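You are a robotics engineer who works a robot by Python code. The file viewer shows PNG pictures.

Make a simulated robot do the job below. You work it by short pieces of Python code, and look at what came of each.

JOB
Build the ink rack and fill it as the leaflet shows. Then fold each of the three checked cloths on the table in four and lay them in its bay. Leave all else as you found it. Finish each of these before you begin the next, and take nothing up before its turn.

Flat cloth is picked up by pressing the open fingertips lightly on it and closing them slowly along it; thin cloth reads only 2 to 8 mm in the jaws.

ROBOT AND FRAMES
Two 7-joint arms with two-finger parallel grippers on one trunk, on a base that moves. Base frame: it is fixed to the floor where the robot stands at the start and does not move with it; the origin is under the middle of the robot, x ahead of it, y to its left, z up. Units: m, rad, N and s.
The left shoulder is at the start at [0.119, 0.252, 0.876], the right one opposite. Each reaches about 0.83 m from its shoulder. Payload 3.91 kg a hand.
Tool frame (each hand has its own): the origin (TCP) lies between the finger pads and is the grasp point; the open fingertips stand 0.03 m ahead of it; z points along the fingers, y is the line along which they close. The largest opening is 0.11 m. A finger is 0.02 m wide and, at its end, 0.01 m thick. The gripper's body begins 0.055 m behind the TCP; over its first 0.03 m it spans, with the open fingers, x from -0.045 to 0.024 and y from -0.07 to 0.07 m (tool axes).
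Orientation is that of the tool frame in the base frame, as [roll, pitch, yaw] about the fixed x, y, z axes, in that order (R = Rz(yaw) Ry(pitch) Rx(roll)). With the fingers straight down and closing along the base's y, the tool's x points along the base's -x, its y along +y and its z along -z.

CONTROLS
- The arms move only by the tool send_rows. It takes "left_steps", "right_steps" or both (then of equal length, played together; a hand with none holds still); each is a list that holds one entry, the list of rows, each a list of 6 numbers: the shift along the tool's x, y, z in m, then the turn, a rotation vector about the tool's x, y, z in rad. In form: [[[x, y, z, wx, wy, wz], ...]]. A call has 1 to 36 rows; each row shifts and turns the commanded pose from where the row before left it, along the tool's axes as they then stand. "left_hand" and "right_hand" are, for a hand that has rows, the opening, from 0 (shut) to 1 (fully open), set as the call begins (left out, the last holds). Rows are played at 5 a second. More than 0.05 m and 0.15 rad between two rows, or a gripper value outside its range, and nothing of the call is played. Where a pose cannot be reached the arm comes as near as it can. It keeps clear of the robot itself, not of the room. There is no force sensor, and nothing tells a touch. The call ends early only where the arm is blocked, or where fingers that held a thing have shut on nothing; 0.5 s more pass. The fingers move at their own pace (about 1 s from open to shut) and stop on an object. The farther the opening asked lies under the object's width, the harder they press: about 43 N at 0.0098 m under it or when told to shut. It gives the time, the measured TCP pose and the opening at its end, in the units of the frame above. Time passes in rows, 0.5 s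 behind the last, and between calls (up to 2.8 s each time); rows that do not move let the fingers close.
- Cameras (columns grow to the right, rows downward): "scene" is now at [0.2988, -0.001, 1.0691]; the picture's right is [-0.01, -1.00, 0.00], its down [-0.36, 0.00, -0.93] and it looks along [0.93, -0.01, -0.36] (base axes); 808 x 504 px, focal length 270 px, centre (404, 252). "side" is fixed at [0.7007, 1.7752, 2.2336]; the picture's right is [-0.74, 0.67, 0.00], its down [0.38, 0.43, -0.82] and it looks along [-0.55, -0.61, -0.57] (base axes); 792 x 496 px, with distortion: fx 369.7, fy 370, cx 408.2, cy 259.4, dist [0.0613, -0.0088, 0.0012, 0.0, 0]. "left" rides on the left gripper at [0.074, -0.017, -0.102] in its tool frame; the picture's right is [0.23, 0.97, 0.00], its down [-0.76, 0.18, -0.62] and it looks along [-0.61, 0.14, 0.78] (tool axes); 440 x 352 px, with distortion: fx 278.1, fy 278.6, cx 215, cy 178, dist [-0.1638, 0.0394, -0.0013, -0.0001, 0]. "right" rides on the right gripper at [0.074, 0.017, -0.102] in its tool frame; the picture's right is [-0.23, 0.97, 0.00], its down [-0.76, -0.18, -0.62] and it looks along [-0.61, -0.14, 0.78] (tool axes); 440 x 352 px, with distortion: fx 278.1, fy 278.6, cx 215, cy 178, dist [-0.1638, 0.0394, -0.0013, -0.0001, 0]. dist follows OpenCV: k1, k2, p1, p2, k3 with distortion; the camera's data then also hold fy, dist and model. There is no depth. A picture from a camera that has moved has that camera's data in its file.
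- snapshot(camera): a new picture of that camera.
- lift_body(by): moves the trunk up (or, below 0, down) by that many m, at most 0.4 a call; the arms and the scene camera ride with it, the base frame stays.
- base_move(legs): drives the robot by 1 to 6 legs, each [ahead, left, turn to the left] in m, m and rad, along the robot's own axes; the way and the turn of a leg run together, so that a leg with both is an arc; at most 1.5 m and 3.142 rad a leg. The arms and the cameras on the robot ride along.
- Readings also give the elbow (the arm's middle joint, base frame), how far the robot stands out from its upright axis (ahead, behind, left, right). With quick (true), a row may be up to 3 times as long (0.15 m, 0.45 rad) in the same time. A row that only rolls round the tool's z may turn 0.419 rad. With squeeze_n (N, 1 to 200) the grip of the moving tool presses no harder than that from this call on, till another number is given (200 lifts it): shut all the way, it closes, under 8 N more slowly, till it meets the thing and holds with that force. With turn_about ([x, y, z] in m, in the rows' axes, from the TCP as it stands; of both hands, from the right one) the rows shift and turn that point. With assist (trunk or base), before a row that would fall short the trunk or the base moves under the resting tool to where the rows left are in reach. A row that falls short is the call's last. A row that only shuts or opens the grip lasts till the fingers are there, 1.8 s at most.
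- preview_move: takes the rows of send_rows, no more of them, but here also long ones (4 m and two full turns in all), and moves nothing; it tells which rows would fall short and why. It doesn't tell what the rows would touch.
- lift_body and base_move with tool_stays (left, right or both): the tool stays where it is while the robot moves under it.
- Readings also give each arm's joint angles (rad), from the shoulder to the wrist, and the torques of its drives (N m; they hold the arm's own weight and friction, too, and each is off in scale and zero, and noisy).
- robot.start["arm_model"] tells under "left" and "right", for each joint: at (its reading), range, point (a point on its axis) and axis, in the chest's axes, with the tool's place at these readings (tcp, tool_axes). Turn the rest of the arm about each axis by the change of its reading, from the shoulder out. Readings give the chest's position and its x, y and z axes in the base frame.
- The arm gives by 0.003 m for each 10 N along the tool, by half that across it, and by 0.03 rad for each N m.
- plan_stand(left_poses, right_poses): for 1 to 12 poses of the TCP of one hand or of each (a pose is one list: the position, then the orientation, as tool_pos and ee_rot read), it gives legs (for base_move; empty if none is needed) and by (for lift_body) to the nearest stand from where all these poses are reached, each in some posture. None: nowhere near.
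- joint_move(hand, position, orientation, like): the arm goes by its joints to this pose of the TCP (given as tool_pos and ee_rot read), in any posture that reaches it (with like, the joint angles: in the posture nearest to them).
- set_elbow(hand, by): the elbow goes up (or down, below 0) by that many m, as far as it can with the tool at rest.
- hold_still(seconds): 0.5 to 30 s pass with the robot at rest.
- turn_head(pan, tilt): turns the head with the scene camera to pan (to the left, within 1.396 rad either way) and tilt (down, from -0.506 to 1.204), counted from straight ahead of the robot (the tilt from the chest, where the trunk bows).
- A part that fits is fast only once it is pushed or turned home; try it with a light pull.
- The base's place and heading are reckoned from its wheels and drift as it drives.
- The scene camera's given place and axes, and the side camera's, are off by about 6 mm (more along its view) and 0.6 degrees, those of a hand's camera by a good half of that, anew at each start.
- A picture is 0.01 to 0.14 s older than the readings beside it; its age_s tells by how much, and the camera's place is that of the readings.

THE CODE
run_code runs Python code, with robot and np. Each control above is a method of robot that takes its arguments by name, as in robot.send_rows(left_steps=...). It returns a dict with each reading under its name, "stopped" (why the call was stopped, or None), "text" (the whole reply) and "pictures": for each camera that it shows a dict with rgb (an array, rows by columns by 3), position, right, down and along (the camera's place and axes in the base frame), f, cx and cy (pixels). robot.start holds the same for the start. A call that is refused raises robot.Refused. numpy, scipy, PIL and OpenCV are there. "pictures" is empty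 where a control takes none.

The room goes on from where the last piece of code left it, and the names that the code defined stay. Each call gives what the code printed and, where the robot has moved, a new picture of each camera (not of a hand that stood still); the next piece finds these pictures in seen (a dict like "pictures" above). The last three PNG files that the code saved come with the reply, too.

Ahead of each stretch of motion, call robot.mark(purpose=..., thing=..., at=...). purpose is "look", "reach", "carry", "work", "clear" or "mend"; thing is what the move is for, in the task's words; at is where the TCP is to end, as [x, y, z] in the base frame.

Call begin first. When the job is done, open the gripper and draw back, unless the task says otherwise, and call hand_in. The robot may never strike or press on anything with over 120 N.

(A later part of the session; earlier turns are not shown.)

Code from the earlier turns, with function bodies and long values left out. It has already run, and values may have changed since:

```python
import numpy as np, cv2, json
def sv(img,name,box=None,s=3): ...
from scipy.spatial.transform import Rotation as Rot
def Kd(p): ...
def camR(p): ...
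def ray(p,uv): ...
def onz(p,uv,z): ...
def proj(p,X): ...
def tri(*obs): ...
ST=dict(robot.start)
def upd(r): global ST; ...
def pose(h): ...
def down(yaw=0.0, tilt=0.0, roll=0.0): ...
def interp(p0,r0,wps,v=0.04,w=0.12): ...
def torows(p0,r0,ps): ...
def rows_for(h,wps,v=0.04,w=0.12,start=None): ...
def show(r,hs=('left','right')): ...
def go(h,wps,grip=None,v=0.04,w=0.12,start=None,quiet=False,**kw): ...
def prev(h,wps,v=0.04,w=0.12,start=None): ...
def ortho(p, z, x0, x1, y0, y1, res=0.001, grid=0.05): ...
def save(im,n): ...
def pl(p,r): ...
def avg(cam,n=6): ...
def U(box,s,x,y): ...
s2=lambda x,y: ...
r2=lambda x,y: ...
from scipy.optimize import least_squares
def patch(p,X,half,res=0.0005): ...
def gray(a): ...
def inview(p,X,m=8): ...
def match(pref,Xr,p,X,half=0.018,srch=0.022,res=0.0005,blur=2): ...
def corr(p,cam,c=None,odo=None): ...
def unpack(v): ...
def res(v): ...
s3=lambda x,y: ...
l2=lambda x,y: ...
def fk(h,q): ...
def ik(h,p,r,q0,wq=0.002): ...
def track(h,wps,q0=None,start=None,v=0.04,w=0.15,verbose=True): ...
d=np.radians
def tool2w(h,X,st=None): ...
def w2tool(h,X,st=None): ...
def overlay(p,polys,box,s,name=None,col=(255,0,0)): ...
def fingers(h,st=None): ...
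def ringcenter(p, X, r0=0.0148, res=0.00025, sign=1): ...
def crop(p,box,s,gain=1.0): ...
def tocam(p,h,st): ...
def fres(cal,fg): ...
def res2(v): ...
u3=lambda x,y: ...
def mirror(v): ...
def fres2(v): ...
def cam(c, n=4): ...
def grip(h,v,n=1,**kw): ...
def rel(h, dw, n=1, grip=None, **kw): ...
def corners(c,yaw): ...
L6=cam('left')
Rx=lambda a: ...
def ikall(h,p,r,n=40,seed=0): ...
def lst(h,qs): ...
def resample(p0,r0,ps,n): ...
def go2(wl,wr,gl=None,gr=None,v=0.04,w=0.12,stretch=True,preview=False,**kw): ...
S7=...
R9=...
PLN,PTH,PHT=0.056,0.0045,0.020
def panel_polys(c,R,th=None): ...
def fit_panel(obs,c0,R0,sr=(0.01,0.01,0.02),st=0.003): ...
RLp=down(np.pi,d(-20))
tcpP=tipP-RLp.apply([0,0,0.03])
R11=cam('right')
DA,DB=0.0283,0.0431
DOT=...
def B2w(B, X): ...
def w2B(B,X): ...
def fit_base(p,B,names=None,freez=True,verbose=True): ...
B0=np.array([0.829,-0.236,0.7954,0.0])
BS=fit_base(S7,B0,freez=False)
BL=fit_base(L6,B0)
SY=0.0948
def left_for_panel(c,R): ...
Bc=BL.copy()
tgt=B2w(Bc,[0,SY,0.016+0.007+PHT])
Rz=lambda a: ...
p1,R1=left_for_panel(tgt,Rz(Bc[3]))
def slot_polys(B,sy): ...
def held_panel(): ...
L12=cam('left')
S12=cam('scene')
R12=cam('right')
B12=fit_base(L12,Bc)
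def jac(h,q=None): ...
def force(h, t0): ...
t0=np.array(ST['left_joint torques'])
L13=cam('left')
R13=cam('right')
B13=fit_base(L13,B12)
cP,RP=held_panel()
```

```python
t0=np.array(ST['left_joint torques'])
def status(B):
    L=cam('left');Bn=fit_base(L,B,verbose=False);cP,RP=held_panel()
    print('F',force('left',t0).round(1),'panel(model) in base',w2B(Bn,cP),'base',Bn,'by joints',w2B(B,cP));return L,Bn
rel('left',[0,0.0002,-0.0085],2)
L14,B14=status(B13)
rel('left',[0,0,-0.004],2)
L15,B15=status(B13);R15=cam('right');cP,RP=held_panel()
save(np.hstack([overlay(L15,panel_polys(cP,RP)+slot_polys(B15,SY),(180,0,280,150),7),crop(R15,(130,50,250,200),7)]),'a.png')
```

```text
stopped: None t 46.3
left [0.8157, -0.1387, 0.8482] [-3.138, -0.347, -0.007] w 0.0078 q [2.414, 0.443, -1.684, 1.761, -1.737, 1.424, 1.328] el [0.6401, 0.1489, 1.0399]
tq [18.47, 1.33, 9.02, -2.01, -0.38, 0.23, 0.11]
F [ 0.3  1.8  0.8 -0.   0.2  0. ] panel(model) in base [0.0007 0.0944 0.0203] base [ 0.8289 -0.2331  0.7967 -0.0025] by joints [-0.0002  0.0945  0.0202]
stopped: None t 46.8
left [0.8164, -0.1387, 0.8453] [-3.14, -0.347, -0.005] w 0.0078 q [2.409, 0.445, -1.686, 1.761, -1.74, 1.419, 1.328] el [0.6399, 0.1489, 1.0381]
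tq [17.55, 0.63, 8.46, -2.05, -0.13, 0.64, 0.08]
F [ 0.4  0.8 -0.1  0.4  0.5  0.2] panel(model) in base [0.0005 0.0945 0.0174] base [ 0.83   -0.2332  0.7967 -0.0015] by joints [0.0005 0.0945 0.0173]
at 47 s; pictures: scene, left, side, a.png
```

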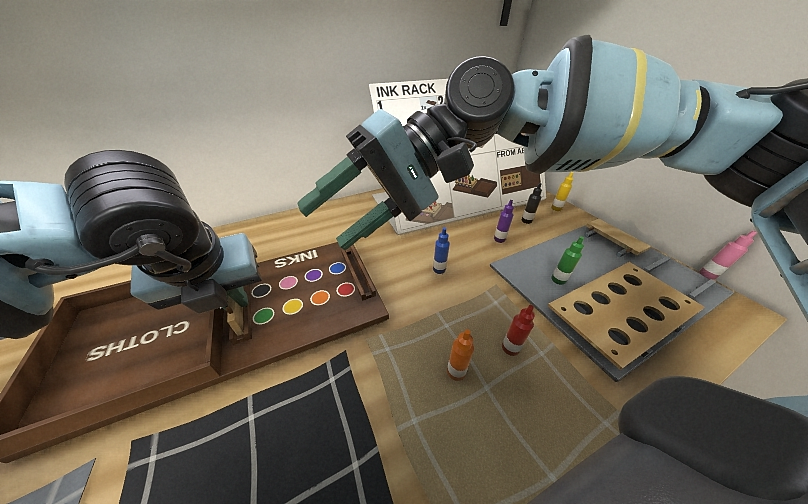

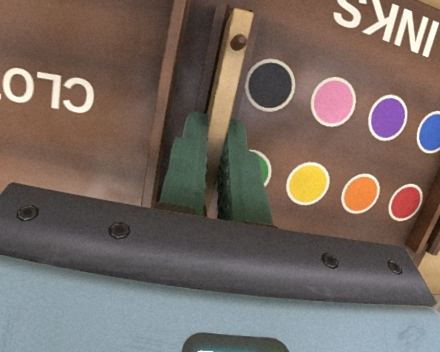

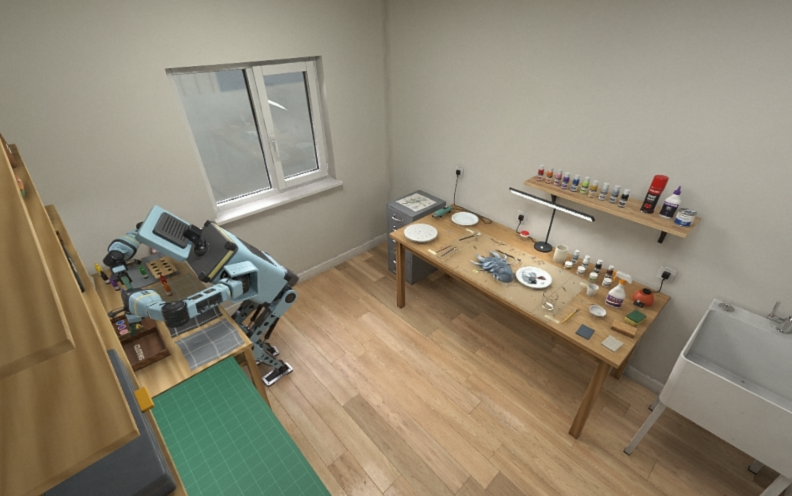

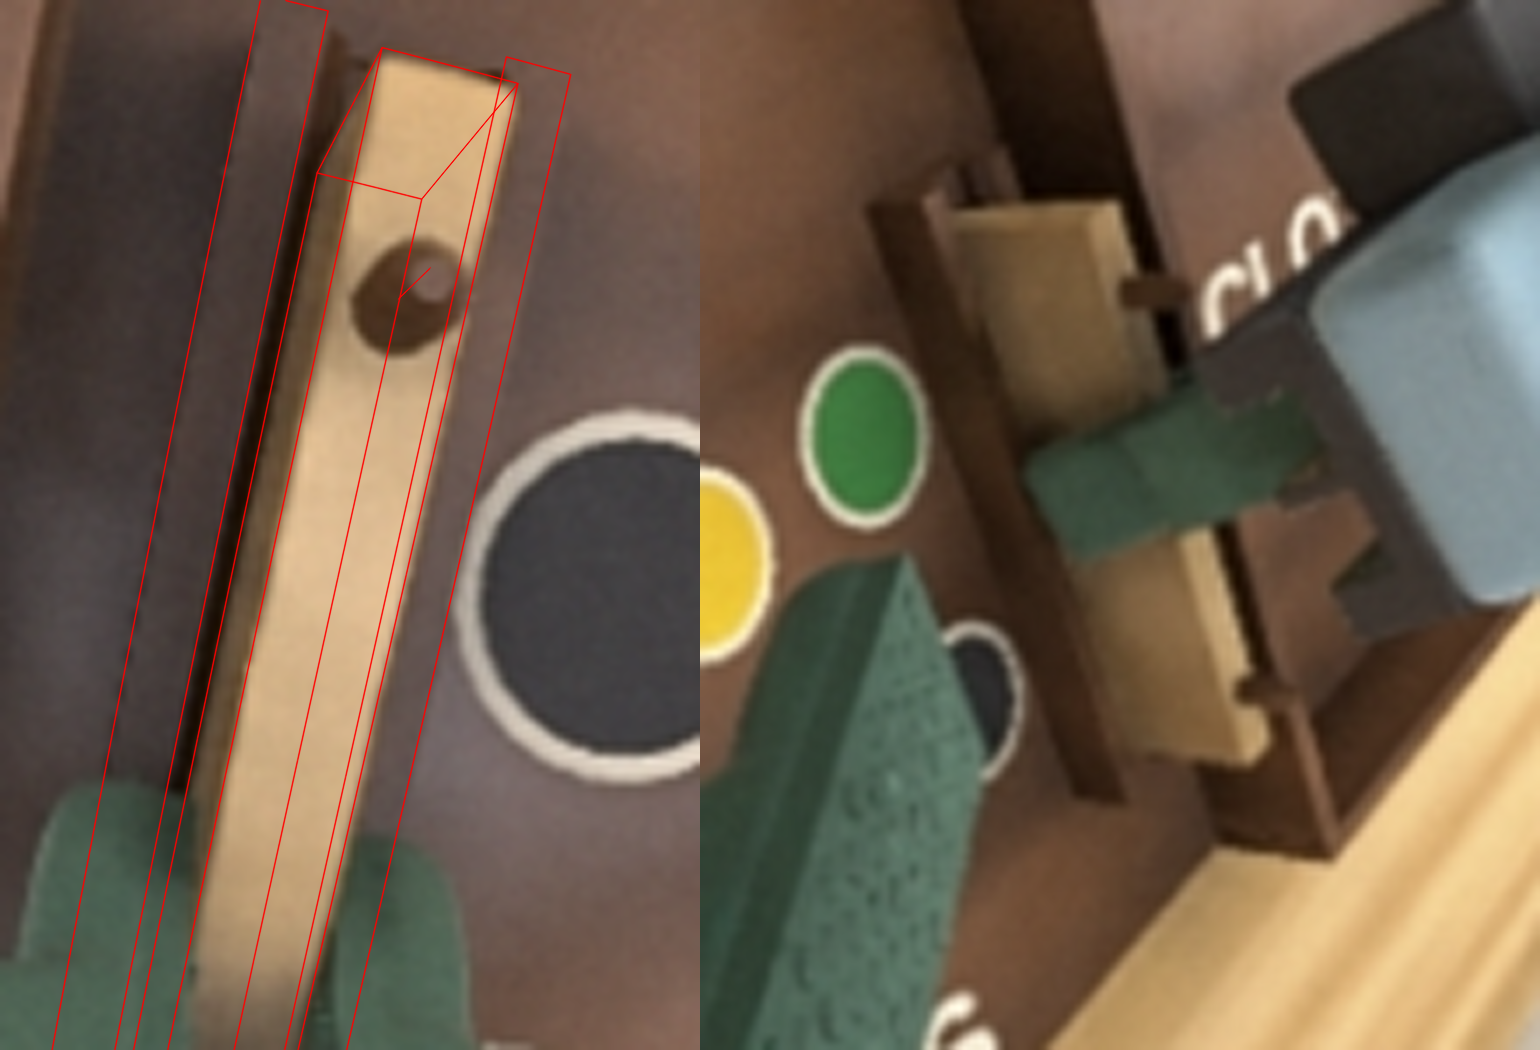

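```python
S15=cam('scene',8)
def camB(p,B):
    # the camera in the rack base's own axes
    q=dict(p);Z=Rot.from_euler('z',-B[3]).as_matrix();q['position']=w2B(B,p['position']);q['right'],q['down'],q['along']=(Z@camR(p)).T;return q
BS15=fit_base(S15,BS);BR15=fit_base(R15,np.array([0.8333,-0.2399,0.7915,d(-.39)]))
S15b,L15b,R15b=camB(S15,BS15),camB(L15,B15),camB(R15,BR15)
I=Rot.identity();c=np.array([0,SY,PHT]);Z0=np.zeros(4)
save(np.hstack([overlay(S15b,panel_polys(c,I)+slot_polys(Z0,SY),(210,280,270,355),14),overlay(R15b,panel_polys(c,I)+slot_polys(Z0,SY),(140,60,240,180),9)[:1050]]),'a.png')
save(np.hstack([crop(S15,(210,280,270,355),14,1.6),crop(R15,(140,60,240,180),9,1.6)[:1050]]),'b.png')
```

```text
base [ 0.829  -0.2355  0.7958] yaw -0.41 ['black', 'pink', 'purple', 'blue', 'green', 'yellow', 'orange', 'red'] [ 0.  -0.1 -0.  -0.1 -0.  -0.1 -0.  -0.1  0.   0.1  0.   0.1 -0.   0.1
 -0.   0.1]
base [ 0.8334 -0.2398  0.7917] yaw -0.42 ['black', 'blue', 'green', 'yellow', 'orange', 'red'] [-0.  -0.1 -0.1 -0.   0.1 -0.   0.1  0.1 -0.   0.1  0.   0. ]
at 47 s; pictures: a.png, b.png
```

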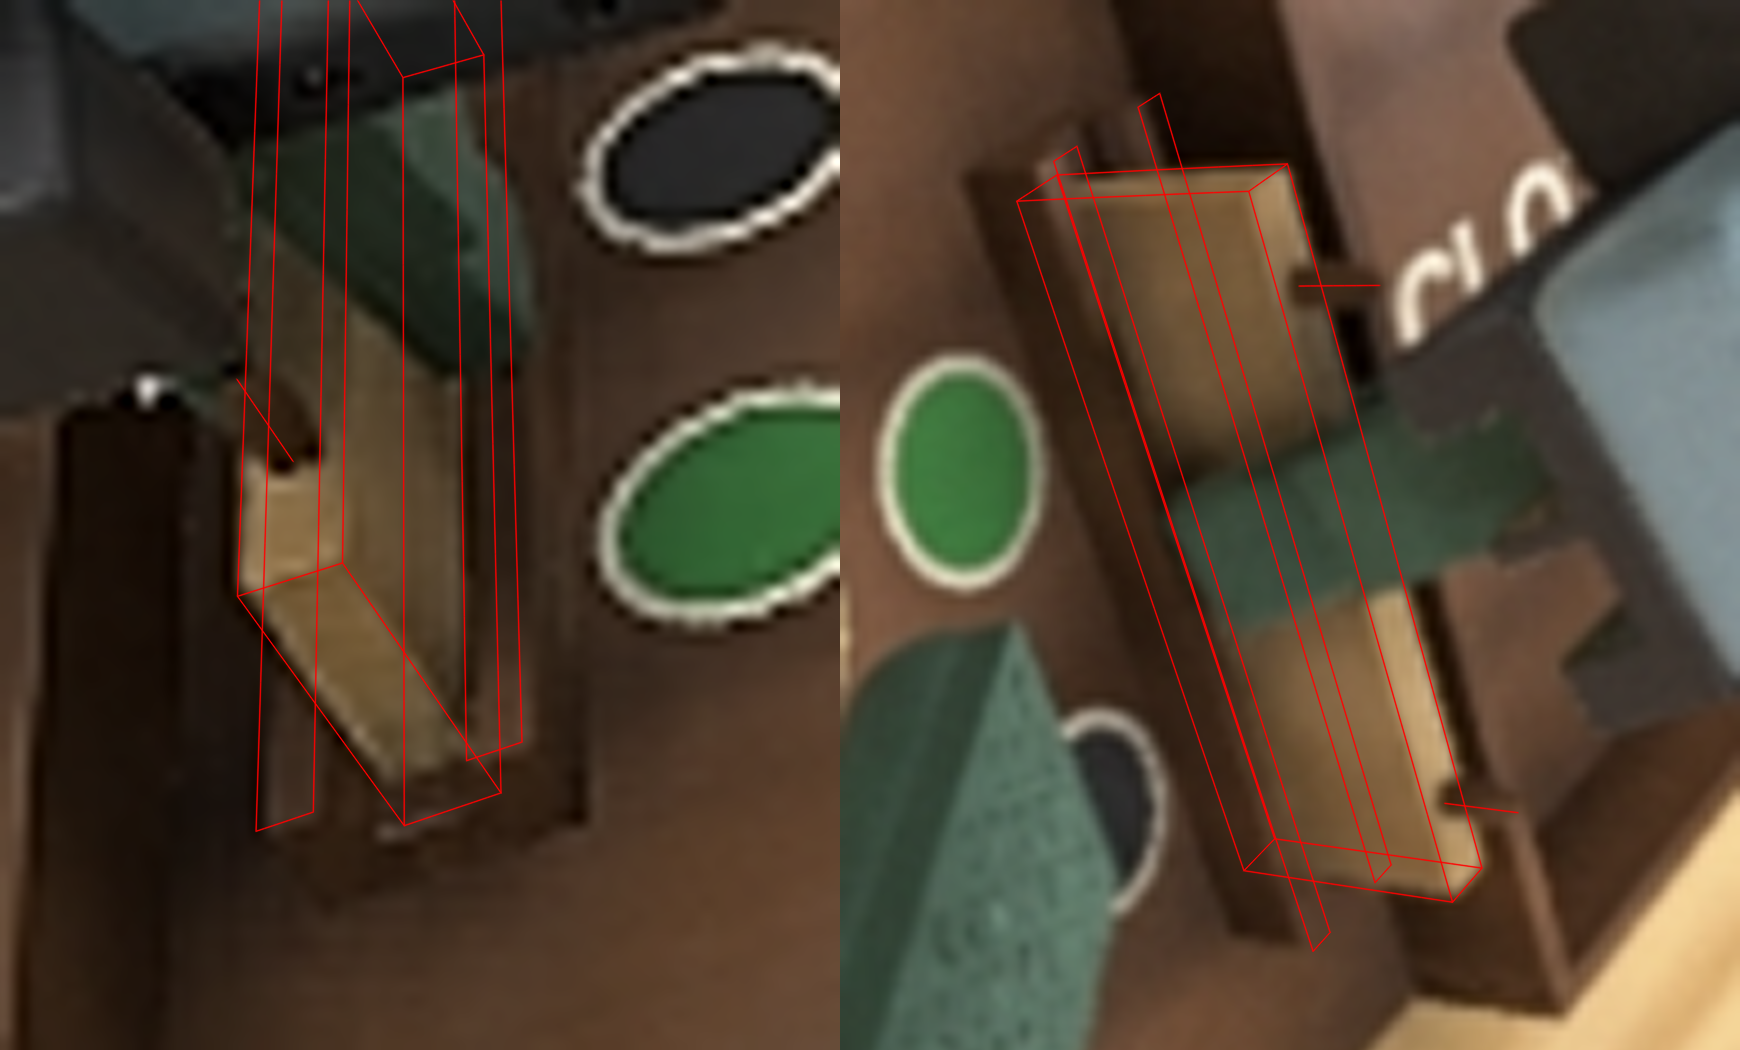

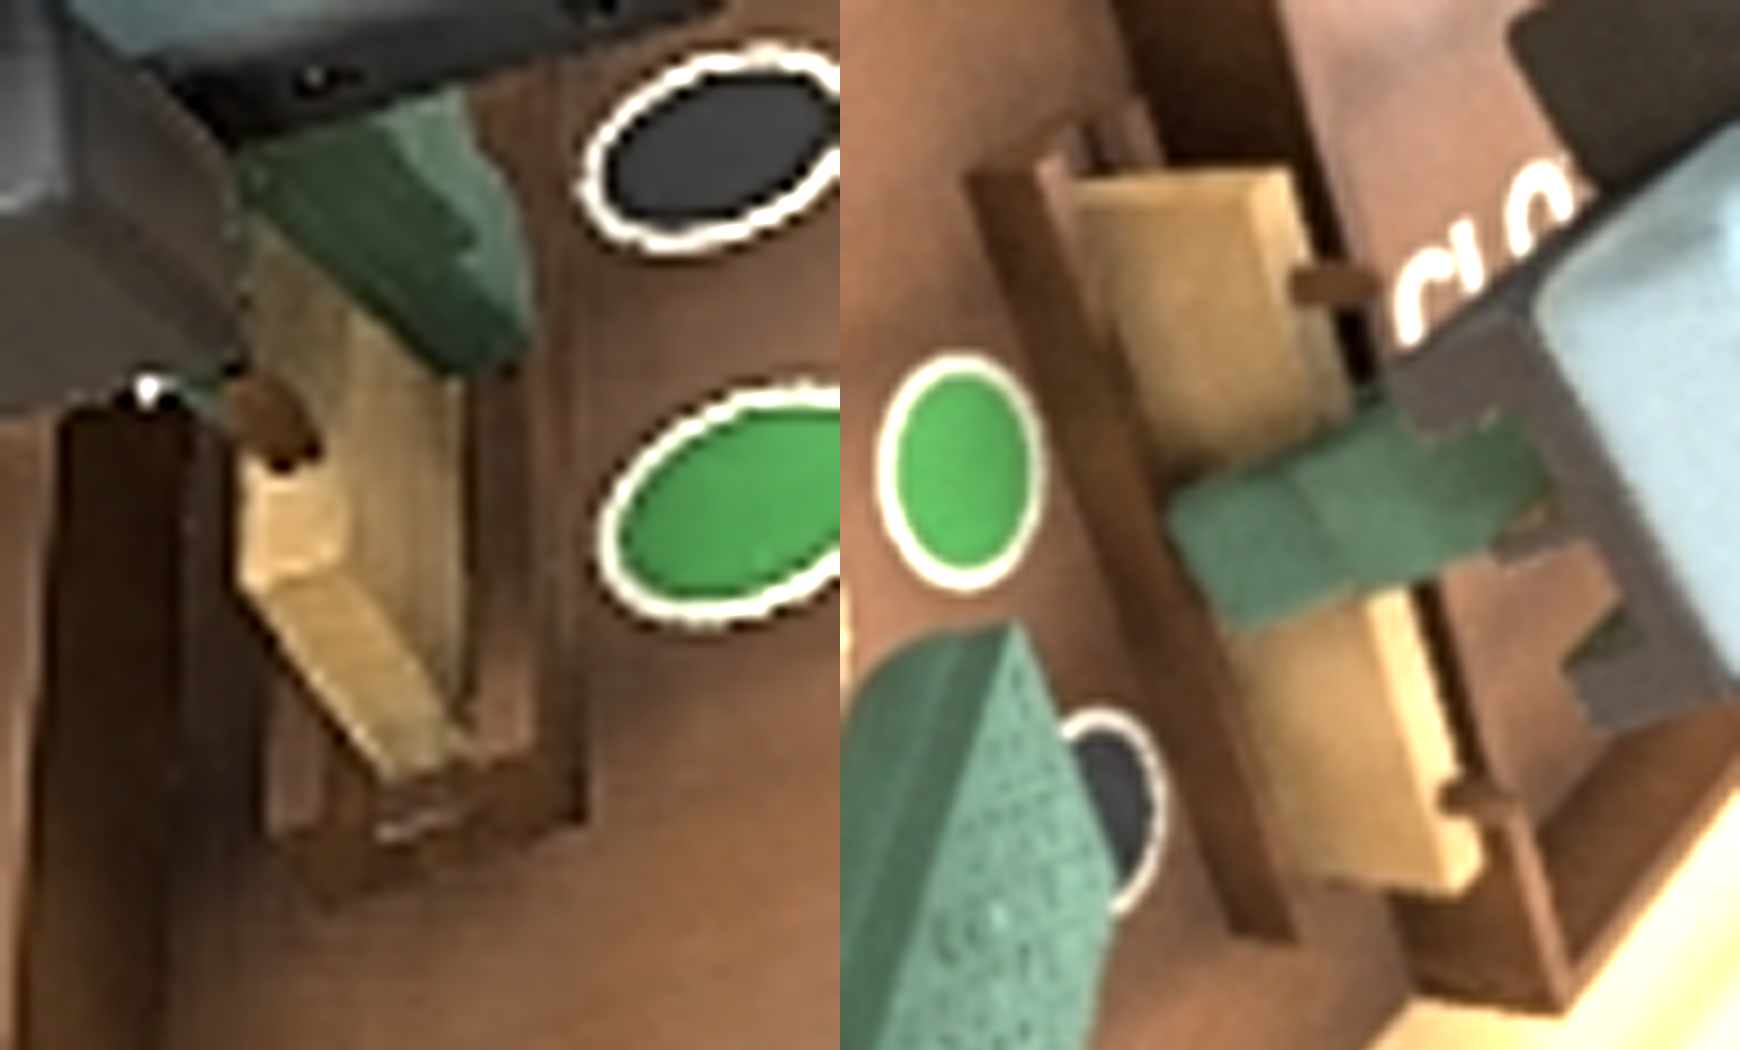

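```python
rel('left',[0,0,-0.006],3)
L16,B16=status(B13);R16=cam('right');cP,RP=held_panel()
save(np.hstack([overlay(L16,panel_polys(cP,RP)+slot_polys(B16,SY),(180,0,280,150),7),overlay(camB(R16,BR15),panel_polys(c,I),(140,60,240,180),9)[:1050]]),'a.png')
```

```text
stopped: None t 47.5
left [0.8163, -0.1387, 0.8452] [-3.14, -0.349, -0.005] w 0.0078 q [2.407, 0.443, -1.686, 1.759, -1.744, 1.419, 1.326] el [0.6399, 0.1489, 1.0381]
tq [12.12, 0.29, 4.71, -1.34, 0.28, 0.18, 0.03]
F [  1.6   0.2 -12.2   0.1   0.2  -0. ] panel(model) in base [0.0005 0.0945 0.0169] base [ 0.8299 -0.2332  0.7971 -0.0024] by joints [0.0005 0.0945 0.0173]
at 48 s; pictures: scene, side, a.png
```

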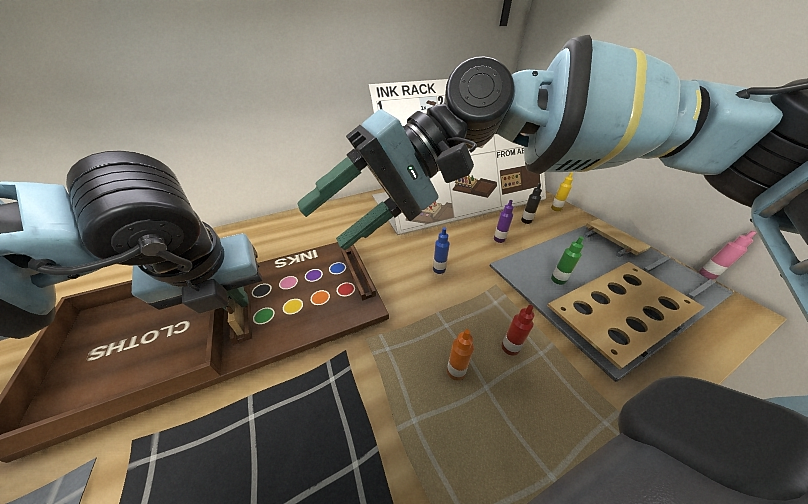

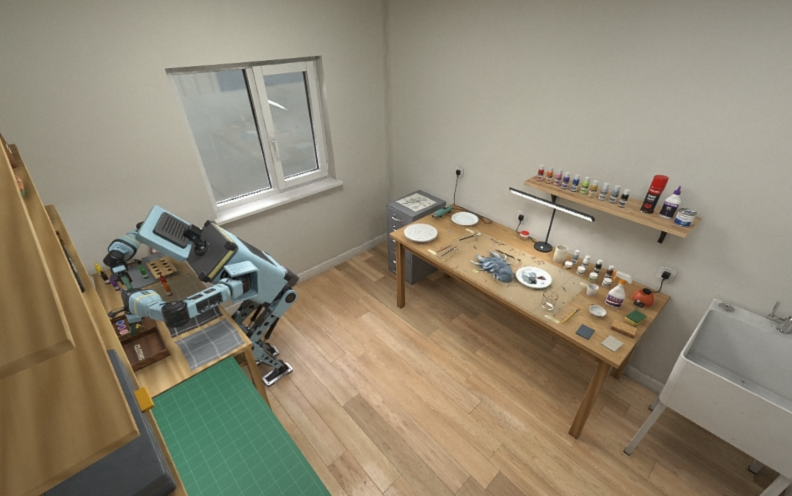

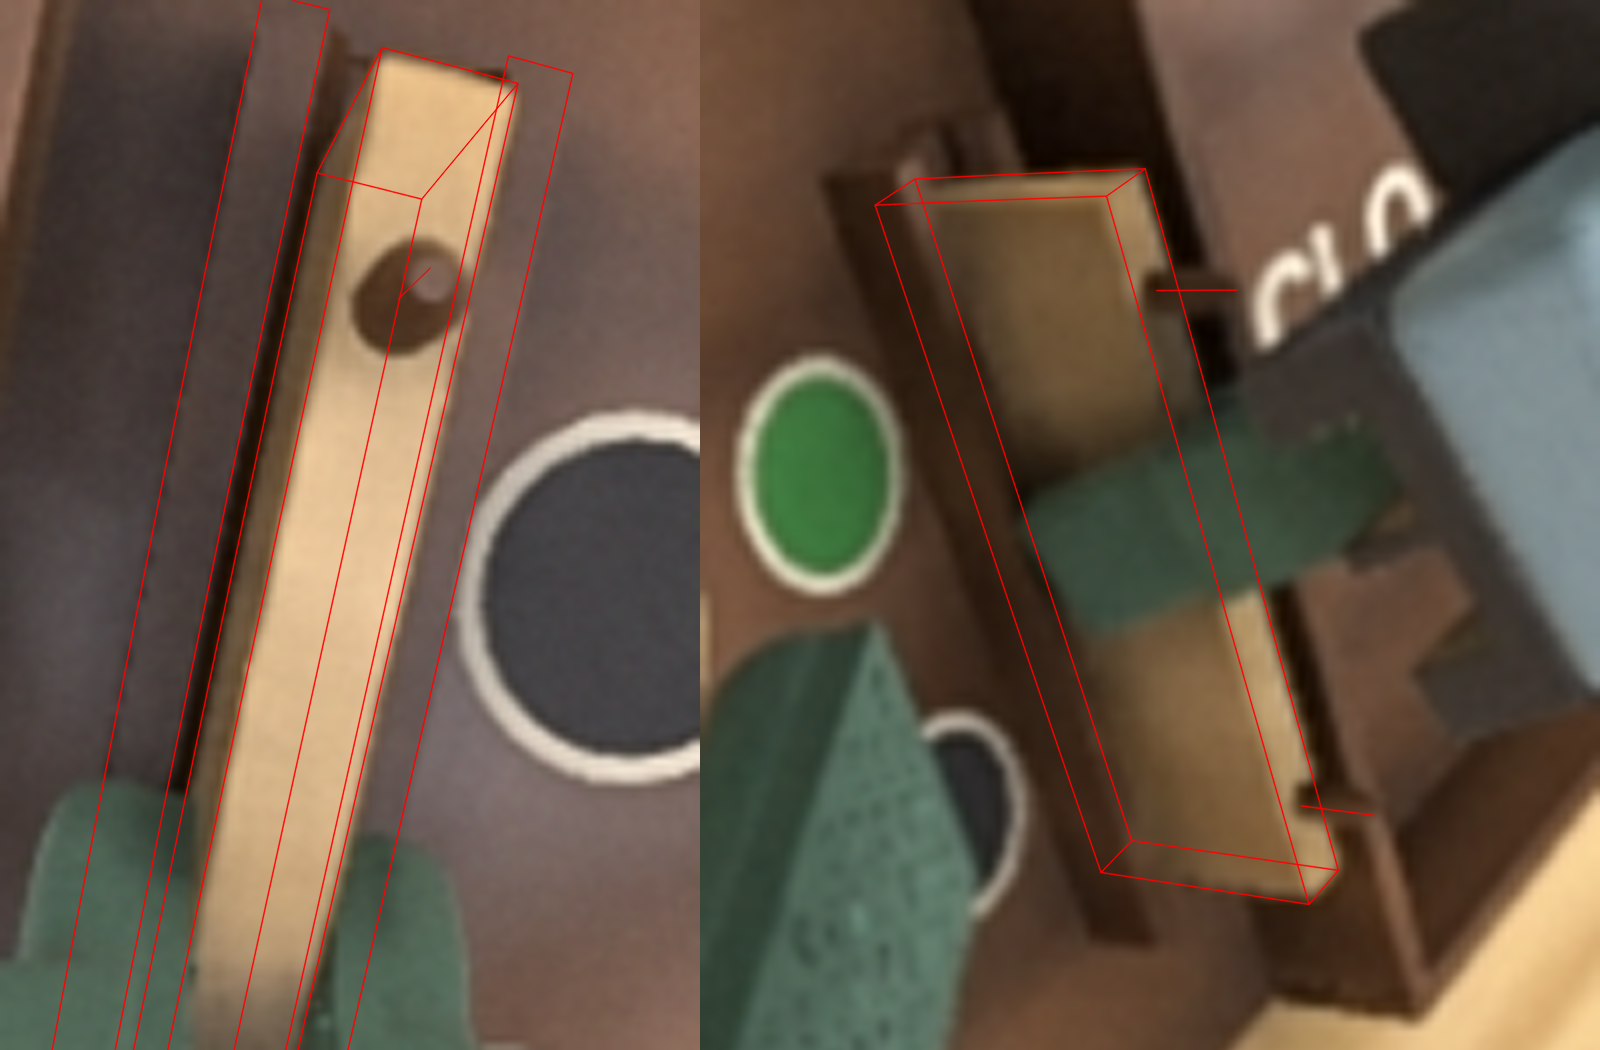

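```python
rel('left',[0,0,-0.007],3)
L16,B16=status(B13)
```

```text
stopped: None t 48.3
left [0.8163, -0.1388, 0.845] [-3.14, -0.353, -0.004] w 0.0081 q [2.409, 0.442, -1.696, 1.758, -1.745, 1.408, 1.332] el [0.64, 0.1482, 1.04]
tq [6.03, -0.11, 0.03, -0.18, 0.95, 0.03, 0.15]
F [  1.    0.  -25.9  -0.2  -0.2   0. ] panel(model) in base [0.0005 0.0944 0.0169] base [ 0.8299 -0.2332  0.797  -0.0033] by joints [0.0006 0.0944 0.0171]
at 48 s; pictures: scene, side
```

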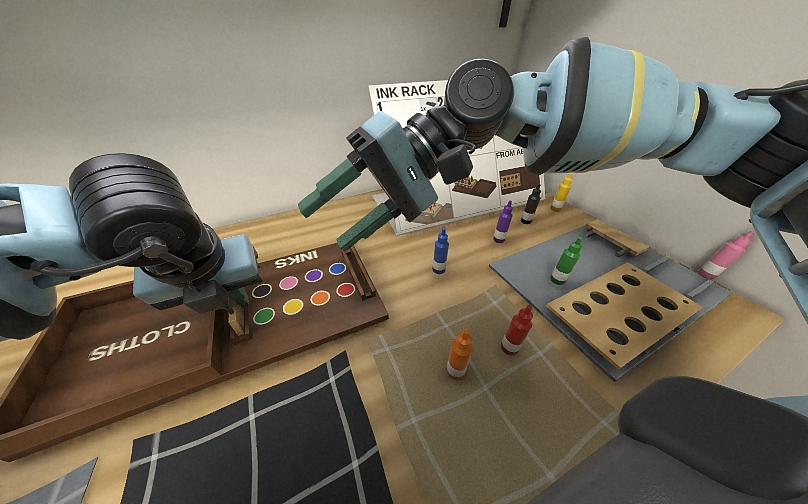

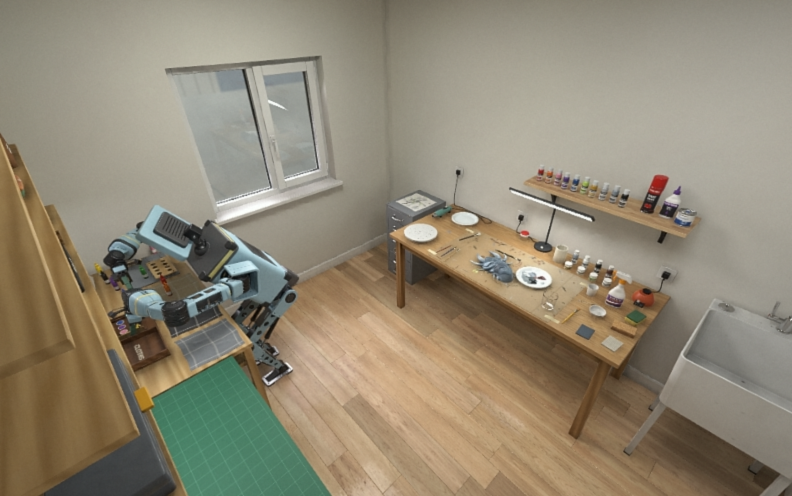

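```python
rel('left',[0,0,0.0175],4)
L17,B17=status(B13)
S17=cam('scene');fit_base(S17,BS)
```

```text
stopped: None t 49.5
left [0.8162, -0.139, 0.8482] [-3.136, -0.345, -0.005] w 0.0078 q [2.416, 0.44, -1.691, 1.756, -1.733, 1.421, 1.326] el [0.6402, 0.1481, 1.0419]
tq [19.09, 0.46, 9.62, -1.78, -0.45, 0.0, 0.12]
F [ 0.1 -0.1  1.8  0.1  0.1  0.1] panel(model) in base [0.0007 0.0943 0.0197] base [ 0.8295 -0.2332  0.7972 -0.0013] by joints [0.0003 0.0943 0.0202]
base [ 0.8289 -0.2355  0.7958] yaw -0.45 ['black', 'pink', 'purple', 'blue', 'green', 'yellow', 'orange', 'red'] [ 0.1 -0.1 -0.  -0.1 -0.  -0.1 -0.  -0.1  0.1  0.1  0.   0.1 -0.   0.1
 -0.   0.1]
at 49 s; pictures: scene, left, side
```

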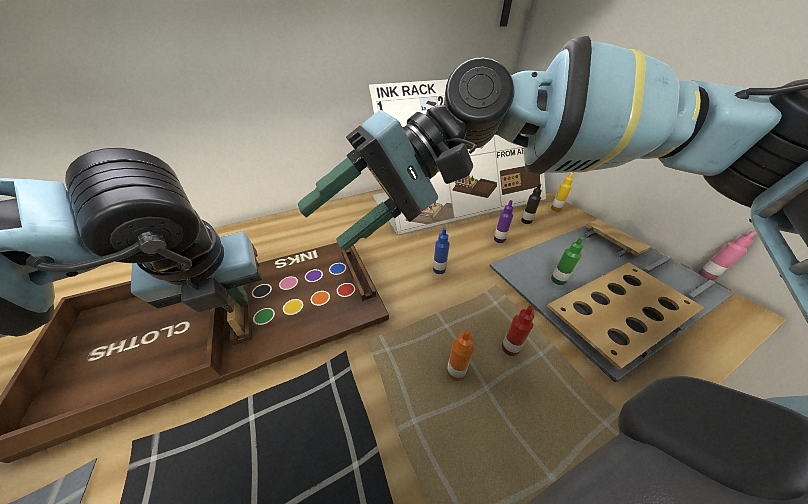

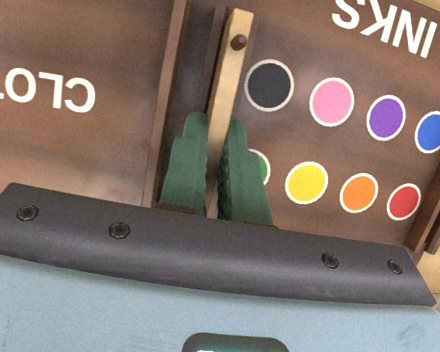

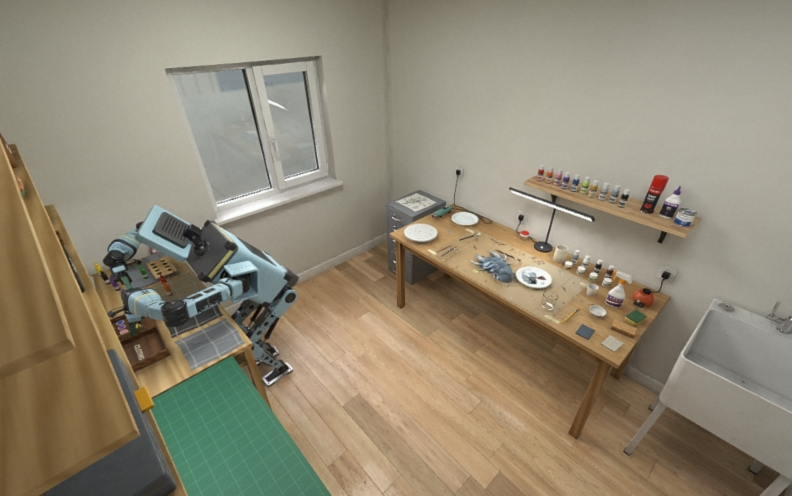

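```python
Rt=pose('left')[1]
def rows_w(h,steps):
    R=pose(h)[1];return [[float(a) for a in R.inv().apply(s)]+[0.,0.,0.] for s in steps]
def relseq(h,steps,grip=None,**kw):
    a={h+'_steps':[rows_w(h,[np.array(s,float) for s in steps])]}
    if grip is not None:a[h+'_hand']=float(grip)
    r=upd(robot.send_rows(**a,**kw));show(r,(h,));print('tq',ST[h+'_joint torques']);
    if r.get('stopped'):print(r['text'])
    return r
zz=lambda *a:[[0,0,x] for x in a]
relseq('left',zz(.007,.007,0)+[[0,0.0003,-.007]]+zz(-.007,-.0035,-.004,-.004,-.004,-.004,-.004,-.004))
L18,B18=status(B13);R18=cam('right');cP,RP=held_panel()
save(np.hstack([overlay(L18,panel_polys(cP,RP)+slot_polys(B18,SY),(180,0,280,150),7),overlay(camB(R18,fit_base(R18,BR15)),panel_polys(c,I),(140,60,240,180),9)[:1050]]),'a.png')
```

```text
stopped: None t 52.0
left [0.816, -0.1385, 0.8439] [3.14, -0.367, -0.004] w 0.0081 q [2.395, 0.447, -1.688, 1.768, -1.77, 1.41, 1.339] el [0.6399, 0.1501, 1.0361]
tq [-2.78, -2.83, -5.62, 0.66, 2.39, 0.19, 0.11]
F [  2.2  -4.7 -42.6   0.4   0.3   0.2] panel(model) in base [0.0008 0.0946 0.0158] base [ 0.8296 -0.2332  0.7971 -0.004 ] by joints [0.0007 0.0946 0.0162]
base [ 0.8334 -0.2396  0.792 ] yaw -0.44 ['black', 'pink', 'purple', 'blue', 'green', 'yellow', 'orange', 'red'] [-0.1 -0.2  0.1  1.   0.6 -0.1 -0.1 -0.1  0.   0.  -0.   0.  -0.1  0.
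 -0.  -0. ]
at 52 s; pictures: scene, left, side, a.png
```

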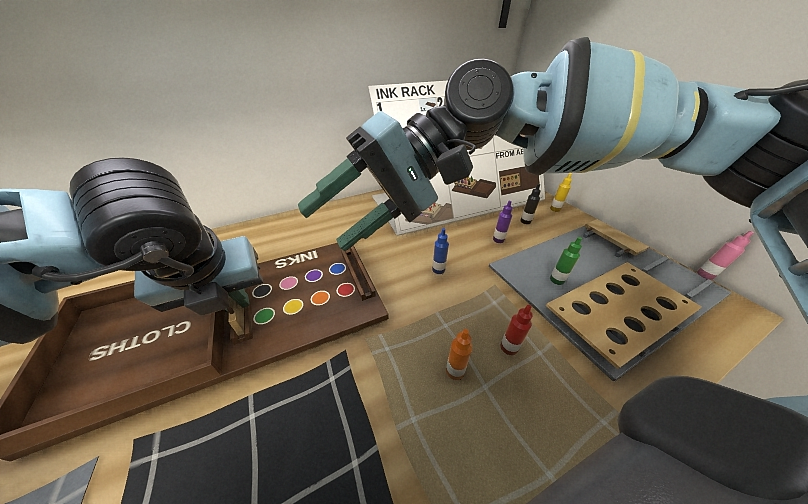

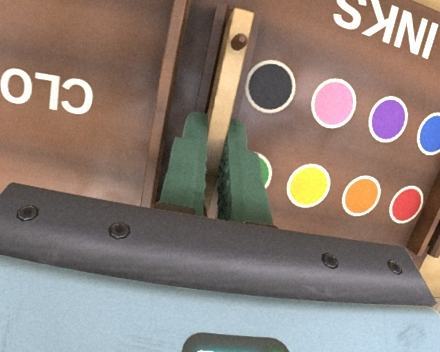

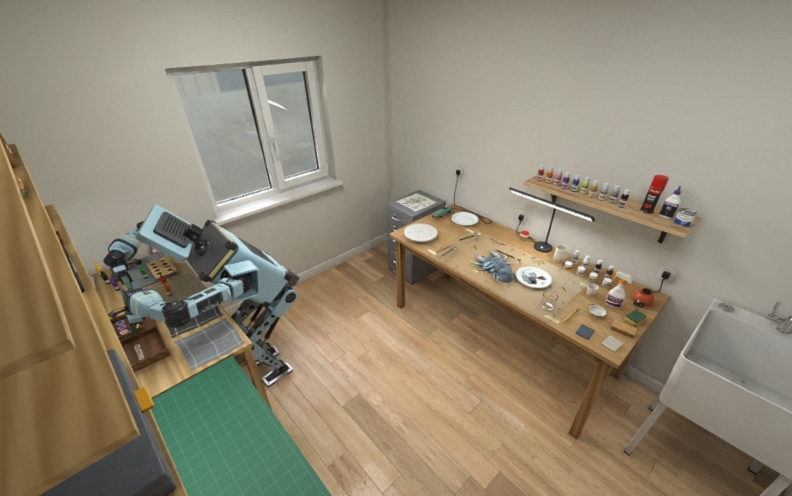

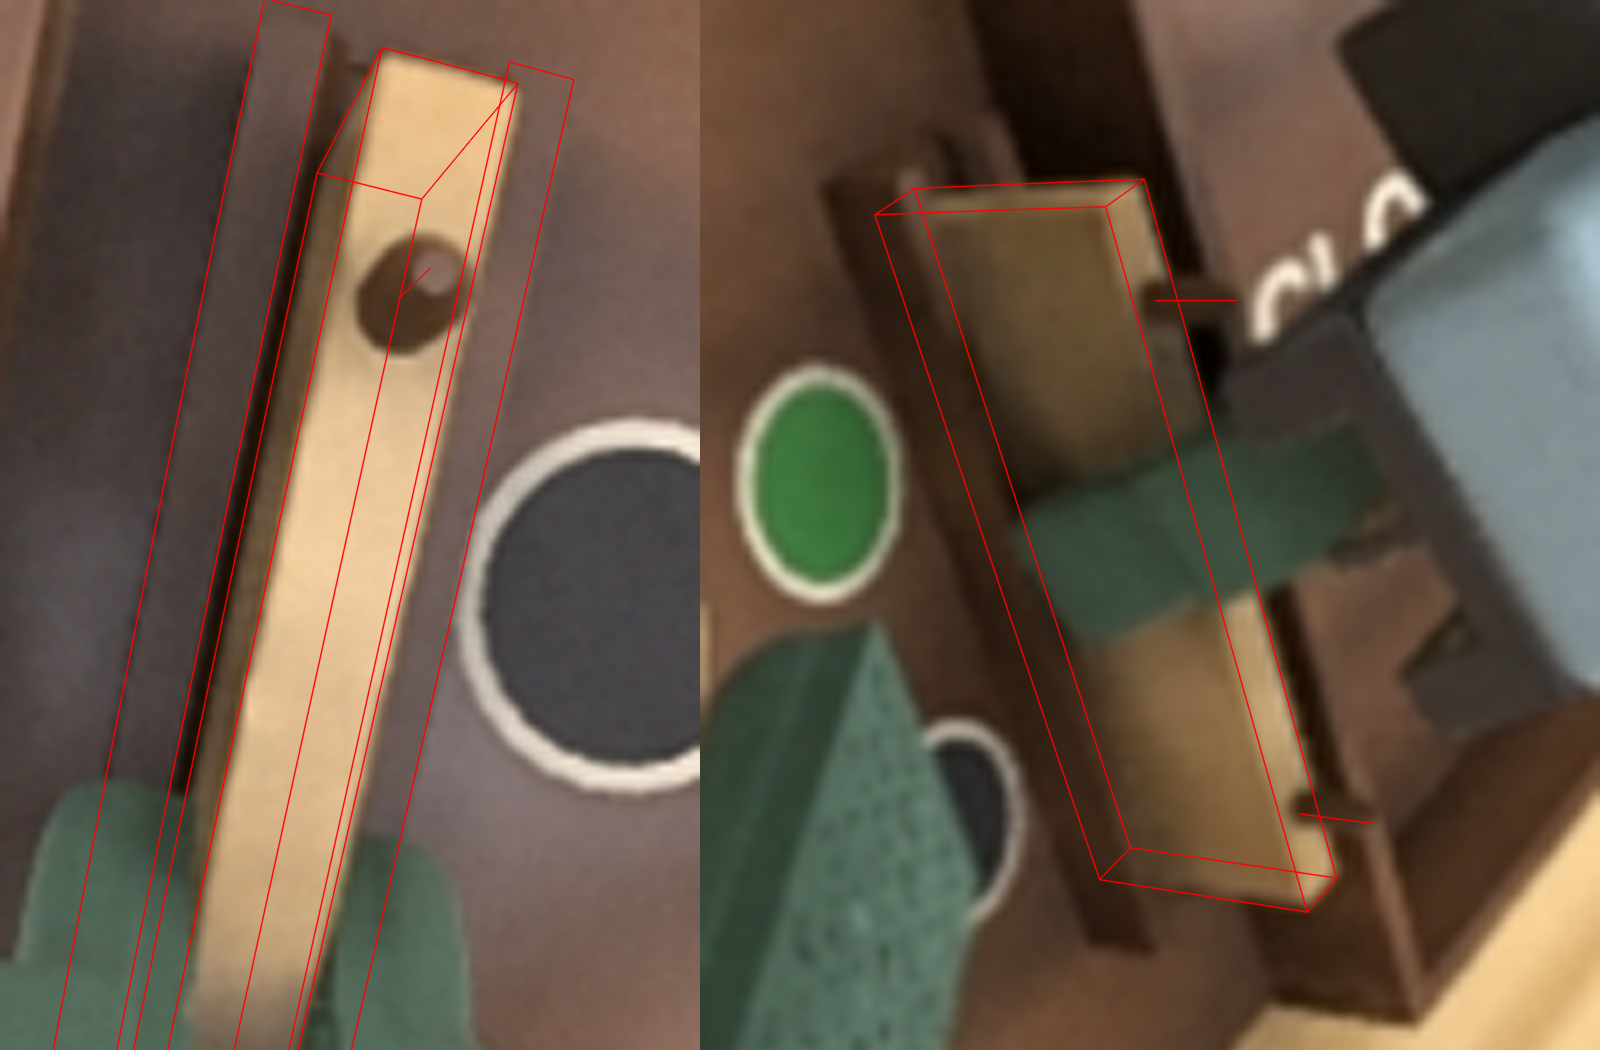

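```python
relseq('left',zz(.005,.005,.005,.005,.003,.0015))
L19,B19=status(B13)
R19=cam('right');b=fit_base(R19,BR15,['blue','green','yellow','orange','red'])
save(np.hstack([overlay(L19,panel_polys(*held_panel())+slot_polys(B19,SY),(180,0,280,150),7),overlay(camB(R19,b),panel_polys(c,I),(140,60,240,180),9)[:1050]]),'a.png')
```

```text
stopped: None t 53.4
left [0.8169, -0.1386, 0.8448] [-3.14, -0.347, -0.006] w 0.0078 q [2.405, 0.443, -1.695, 1.758, -1.744, 1.41, 1.33] el [0.64, 0.1492, 1.0402]
tq [20.05, 1.0, 9.35, -2.43, -0.56, 0.59, 0.0]
F [1.  1.4 3.5 0.4 0.4 0.1] panel(model) in base [0.0011 0.0945 0.0165] base [ 0.8297 -0.2331  0.7971 -0.0034] by joints [0.001  0.0945 0.0168]
base [ 0.8332 -0.2398  0.7917] yaw -0.41 ['blue', 'green', 'yellow', 'orange', 'red'] [-0.  -0.   0.1 -0.1 -0.   0.1 -0.1  0.   0.  -0. ]
at 53 s; pictures: scene, side, a.png
```

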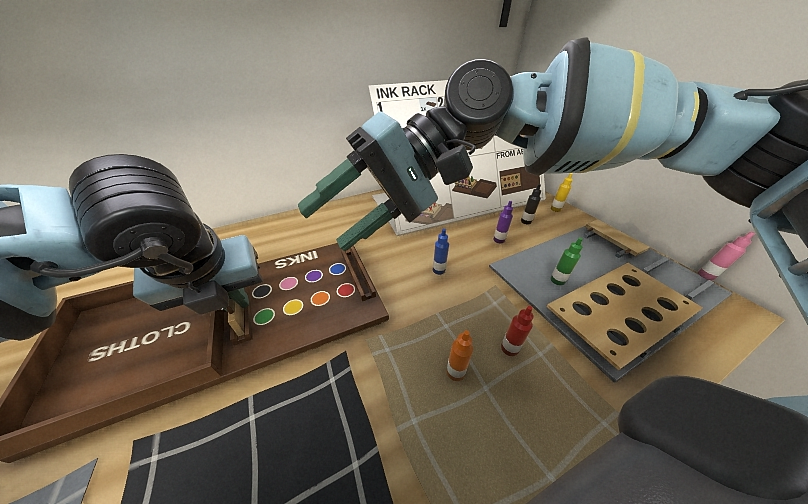

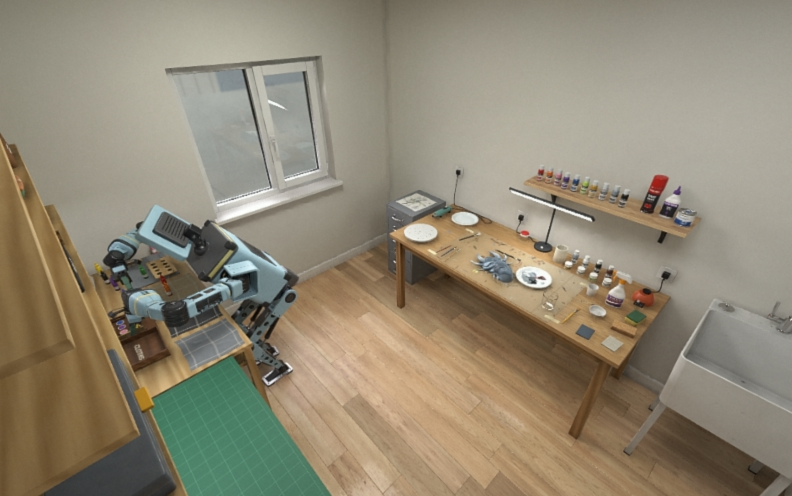

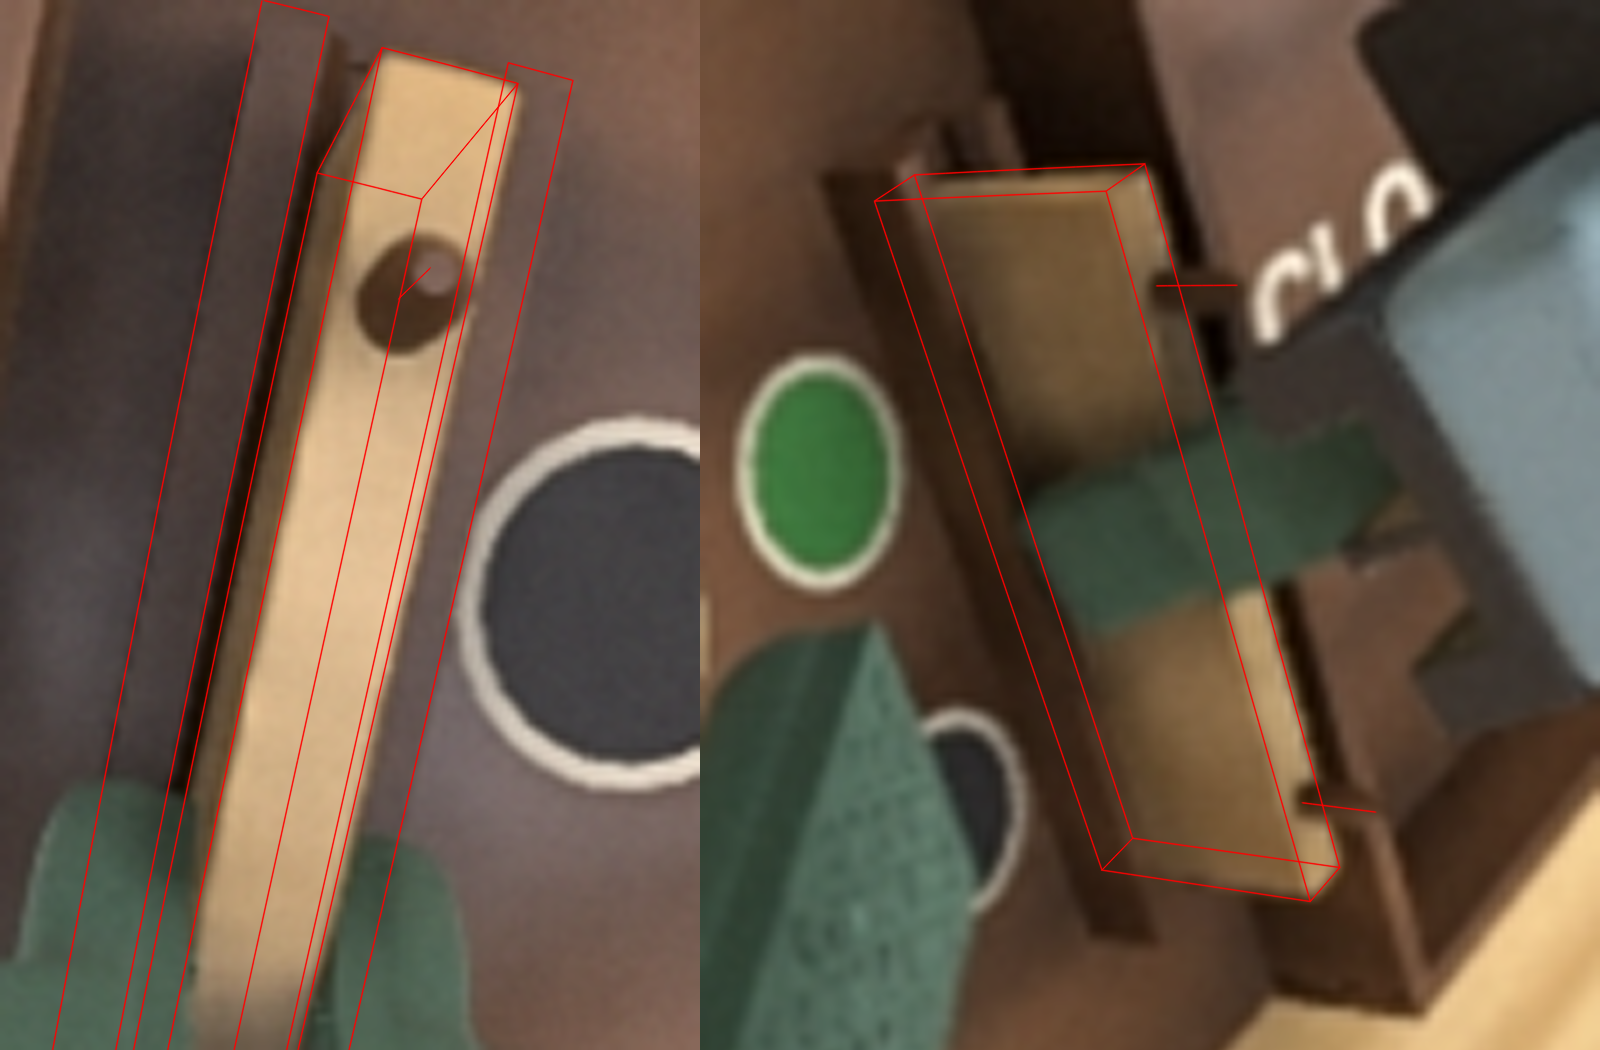

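```python
relseq('left',zz(.0015))
L20,B20=status(B13)
```

```text
stopped: None t 54.1
left [0.8165, -0.1387, 0.8458] [-3.142, -0.347, -0.003] w 0.0078 q [2.407, 0.443, -1.693, 1.759, -1.742, 1.412, 1.33] el [0.64, 0.149, 1.0409]
tq [19.29, 0.62, 9.29, -2.68, -0.54, 0.66, -0.02]
F [2.1 0.4 2.8 0.7 0.6 0.1] panel(model) in base [0.0007 0.0945 0.0172] base [ 0.8299 -0.2333  0.7974 -0.0014] by joints [0.0006 0.0944 0.0178]
at 54 s; pictures: scene, side
```

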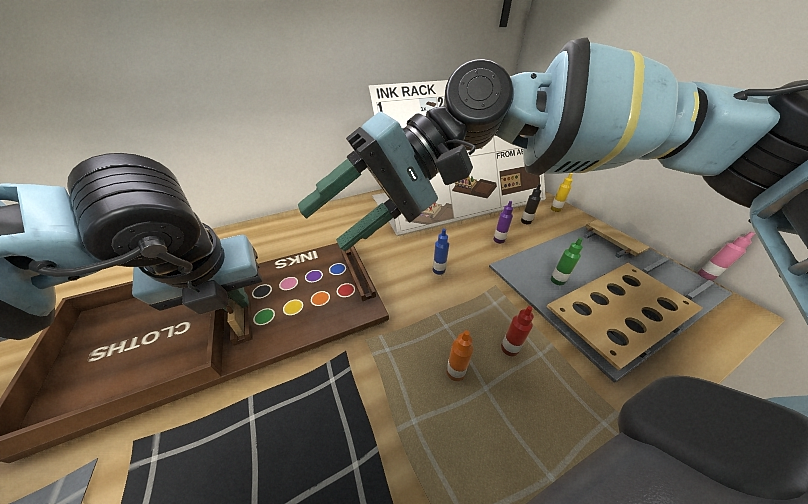

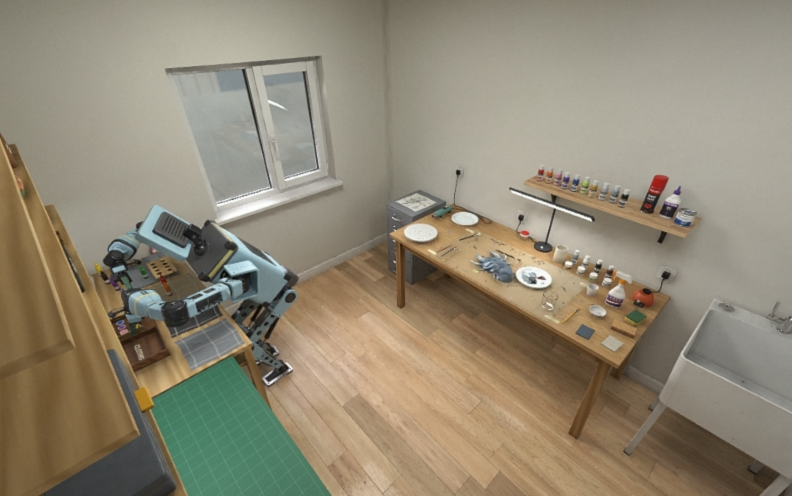

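```python
relseq('left',zz(.003))
L21,B21=status(B13)
save(np.hstack([crop(L19,(180,0,340,150),5),crop(L21,(180,0,340,150),5)]),'a.png')
```

```text
stopped: None t 54.7
left [0.8167, -0.1385, 0.8489] [-3.14, -0.346, -0.005] w 0.0078 q [2.41, 0.442, -1.689, 1.756, -1.735, 1.417, 1.325] el [0.6401, 0.148, 1.042]
tq [20.01, 0.99, 9.71, -2.69, -0.57, 0.54, -0.03]
F [1.8 1.1 4.  0.5 0.6 0.1] panel(model) in base [0.001  0.0945 0.0202] base [ 0.8296 -0.233   0.7975 -0.0027] by joints [0.0008 0.0947 0.0209]
at 55 s; pictures: scene, left, side, a.png
```

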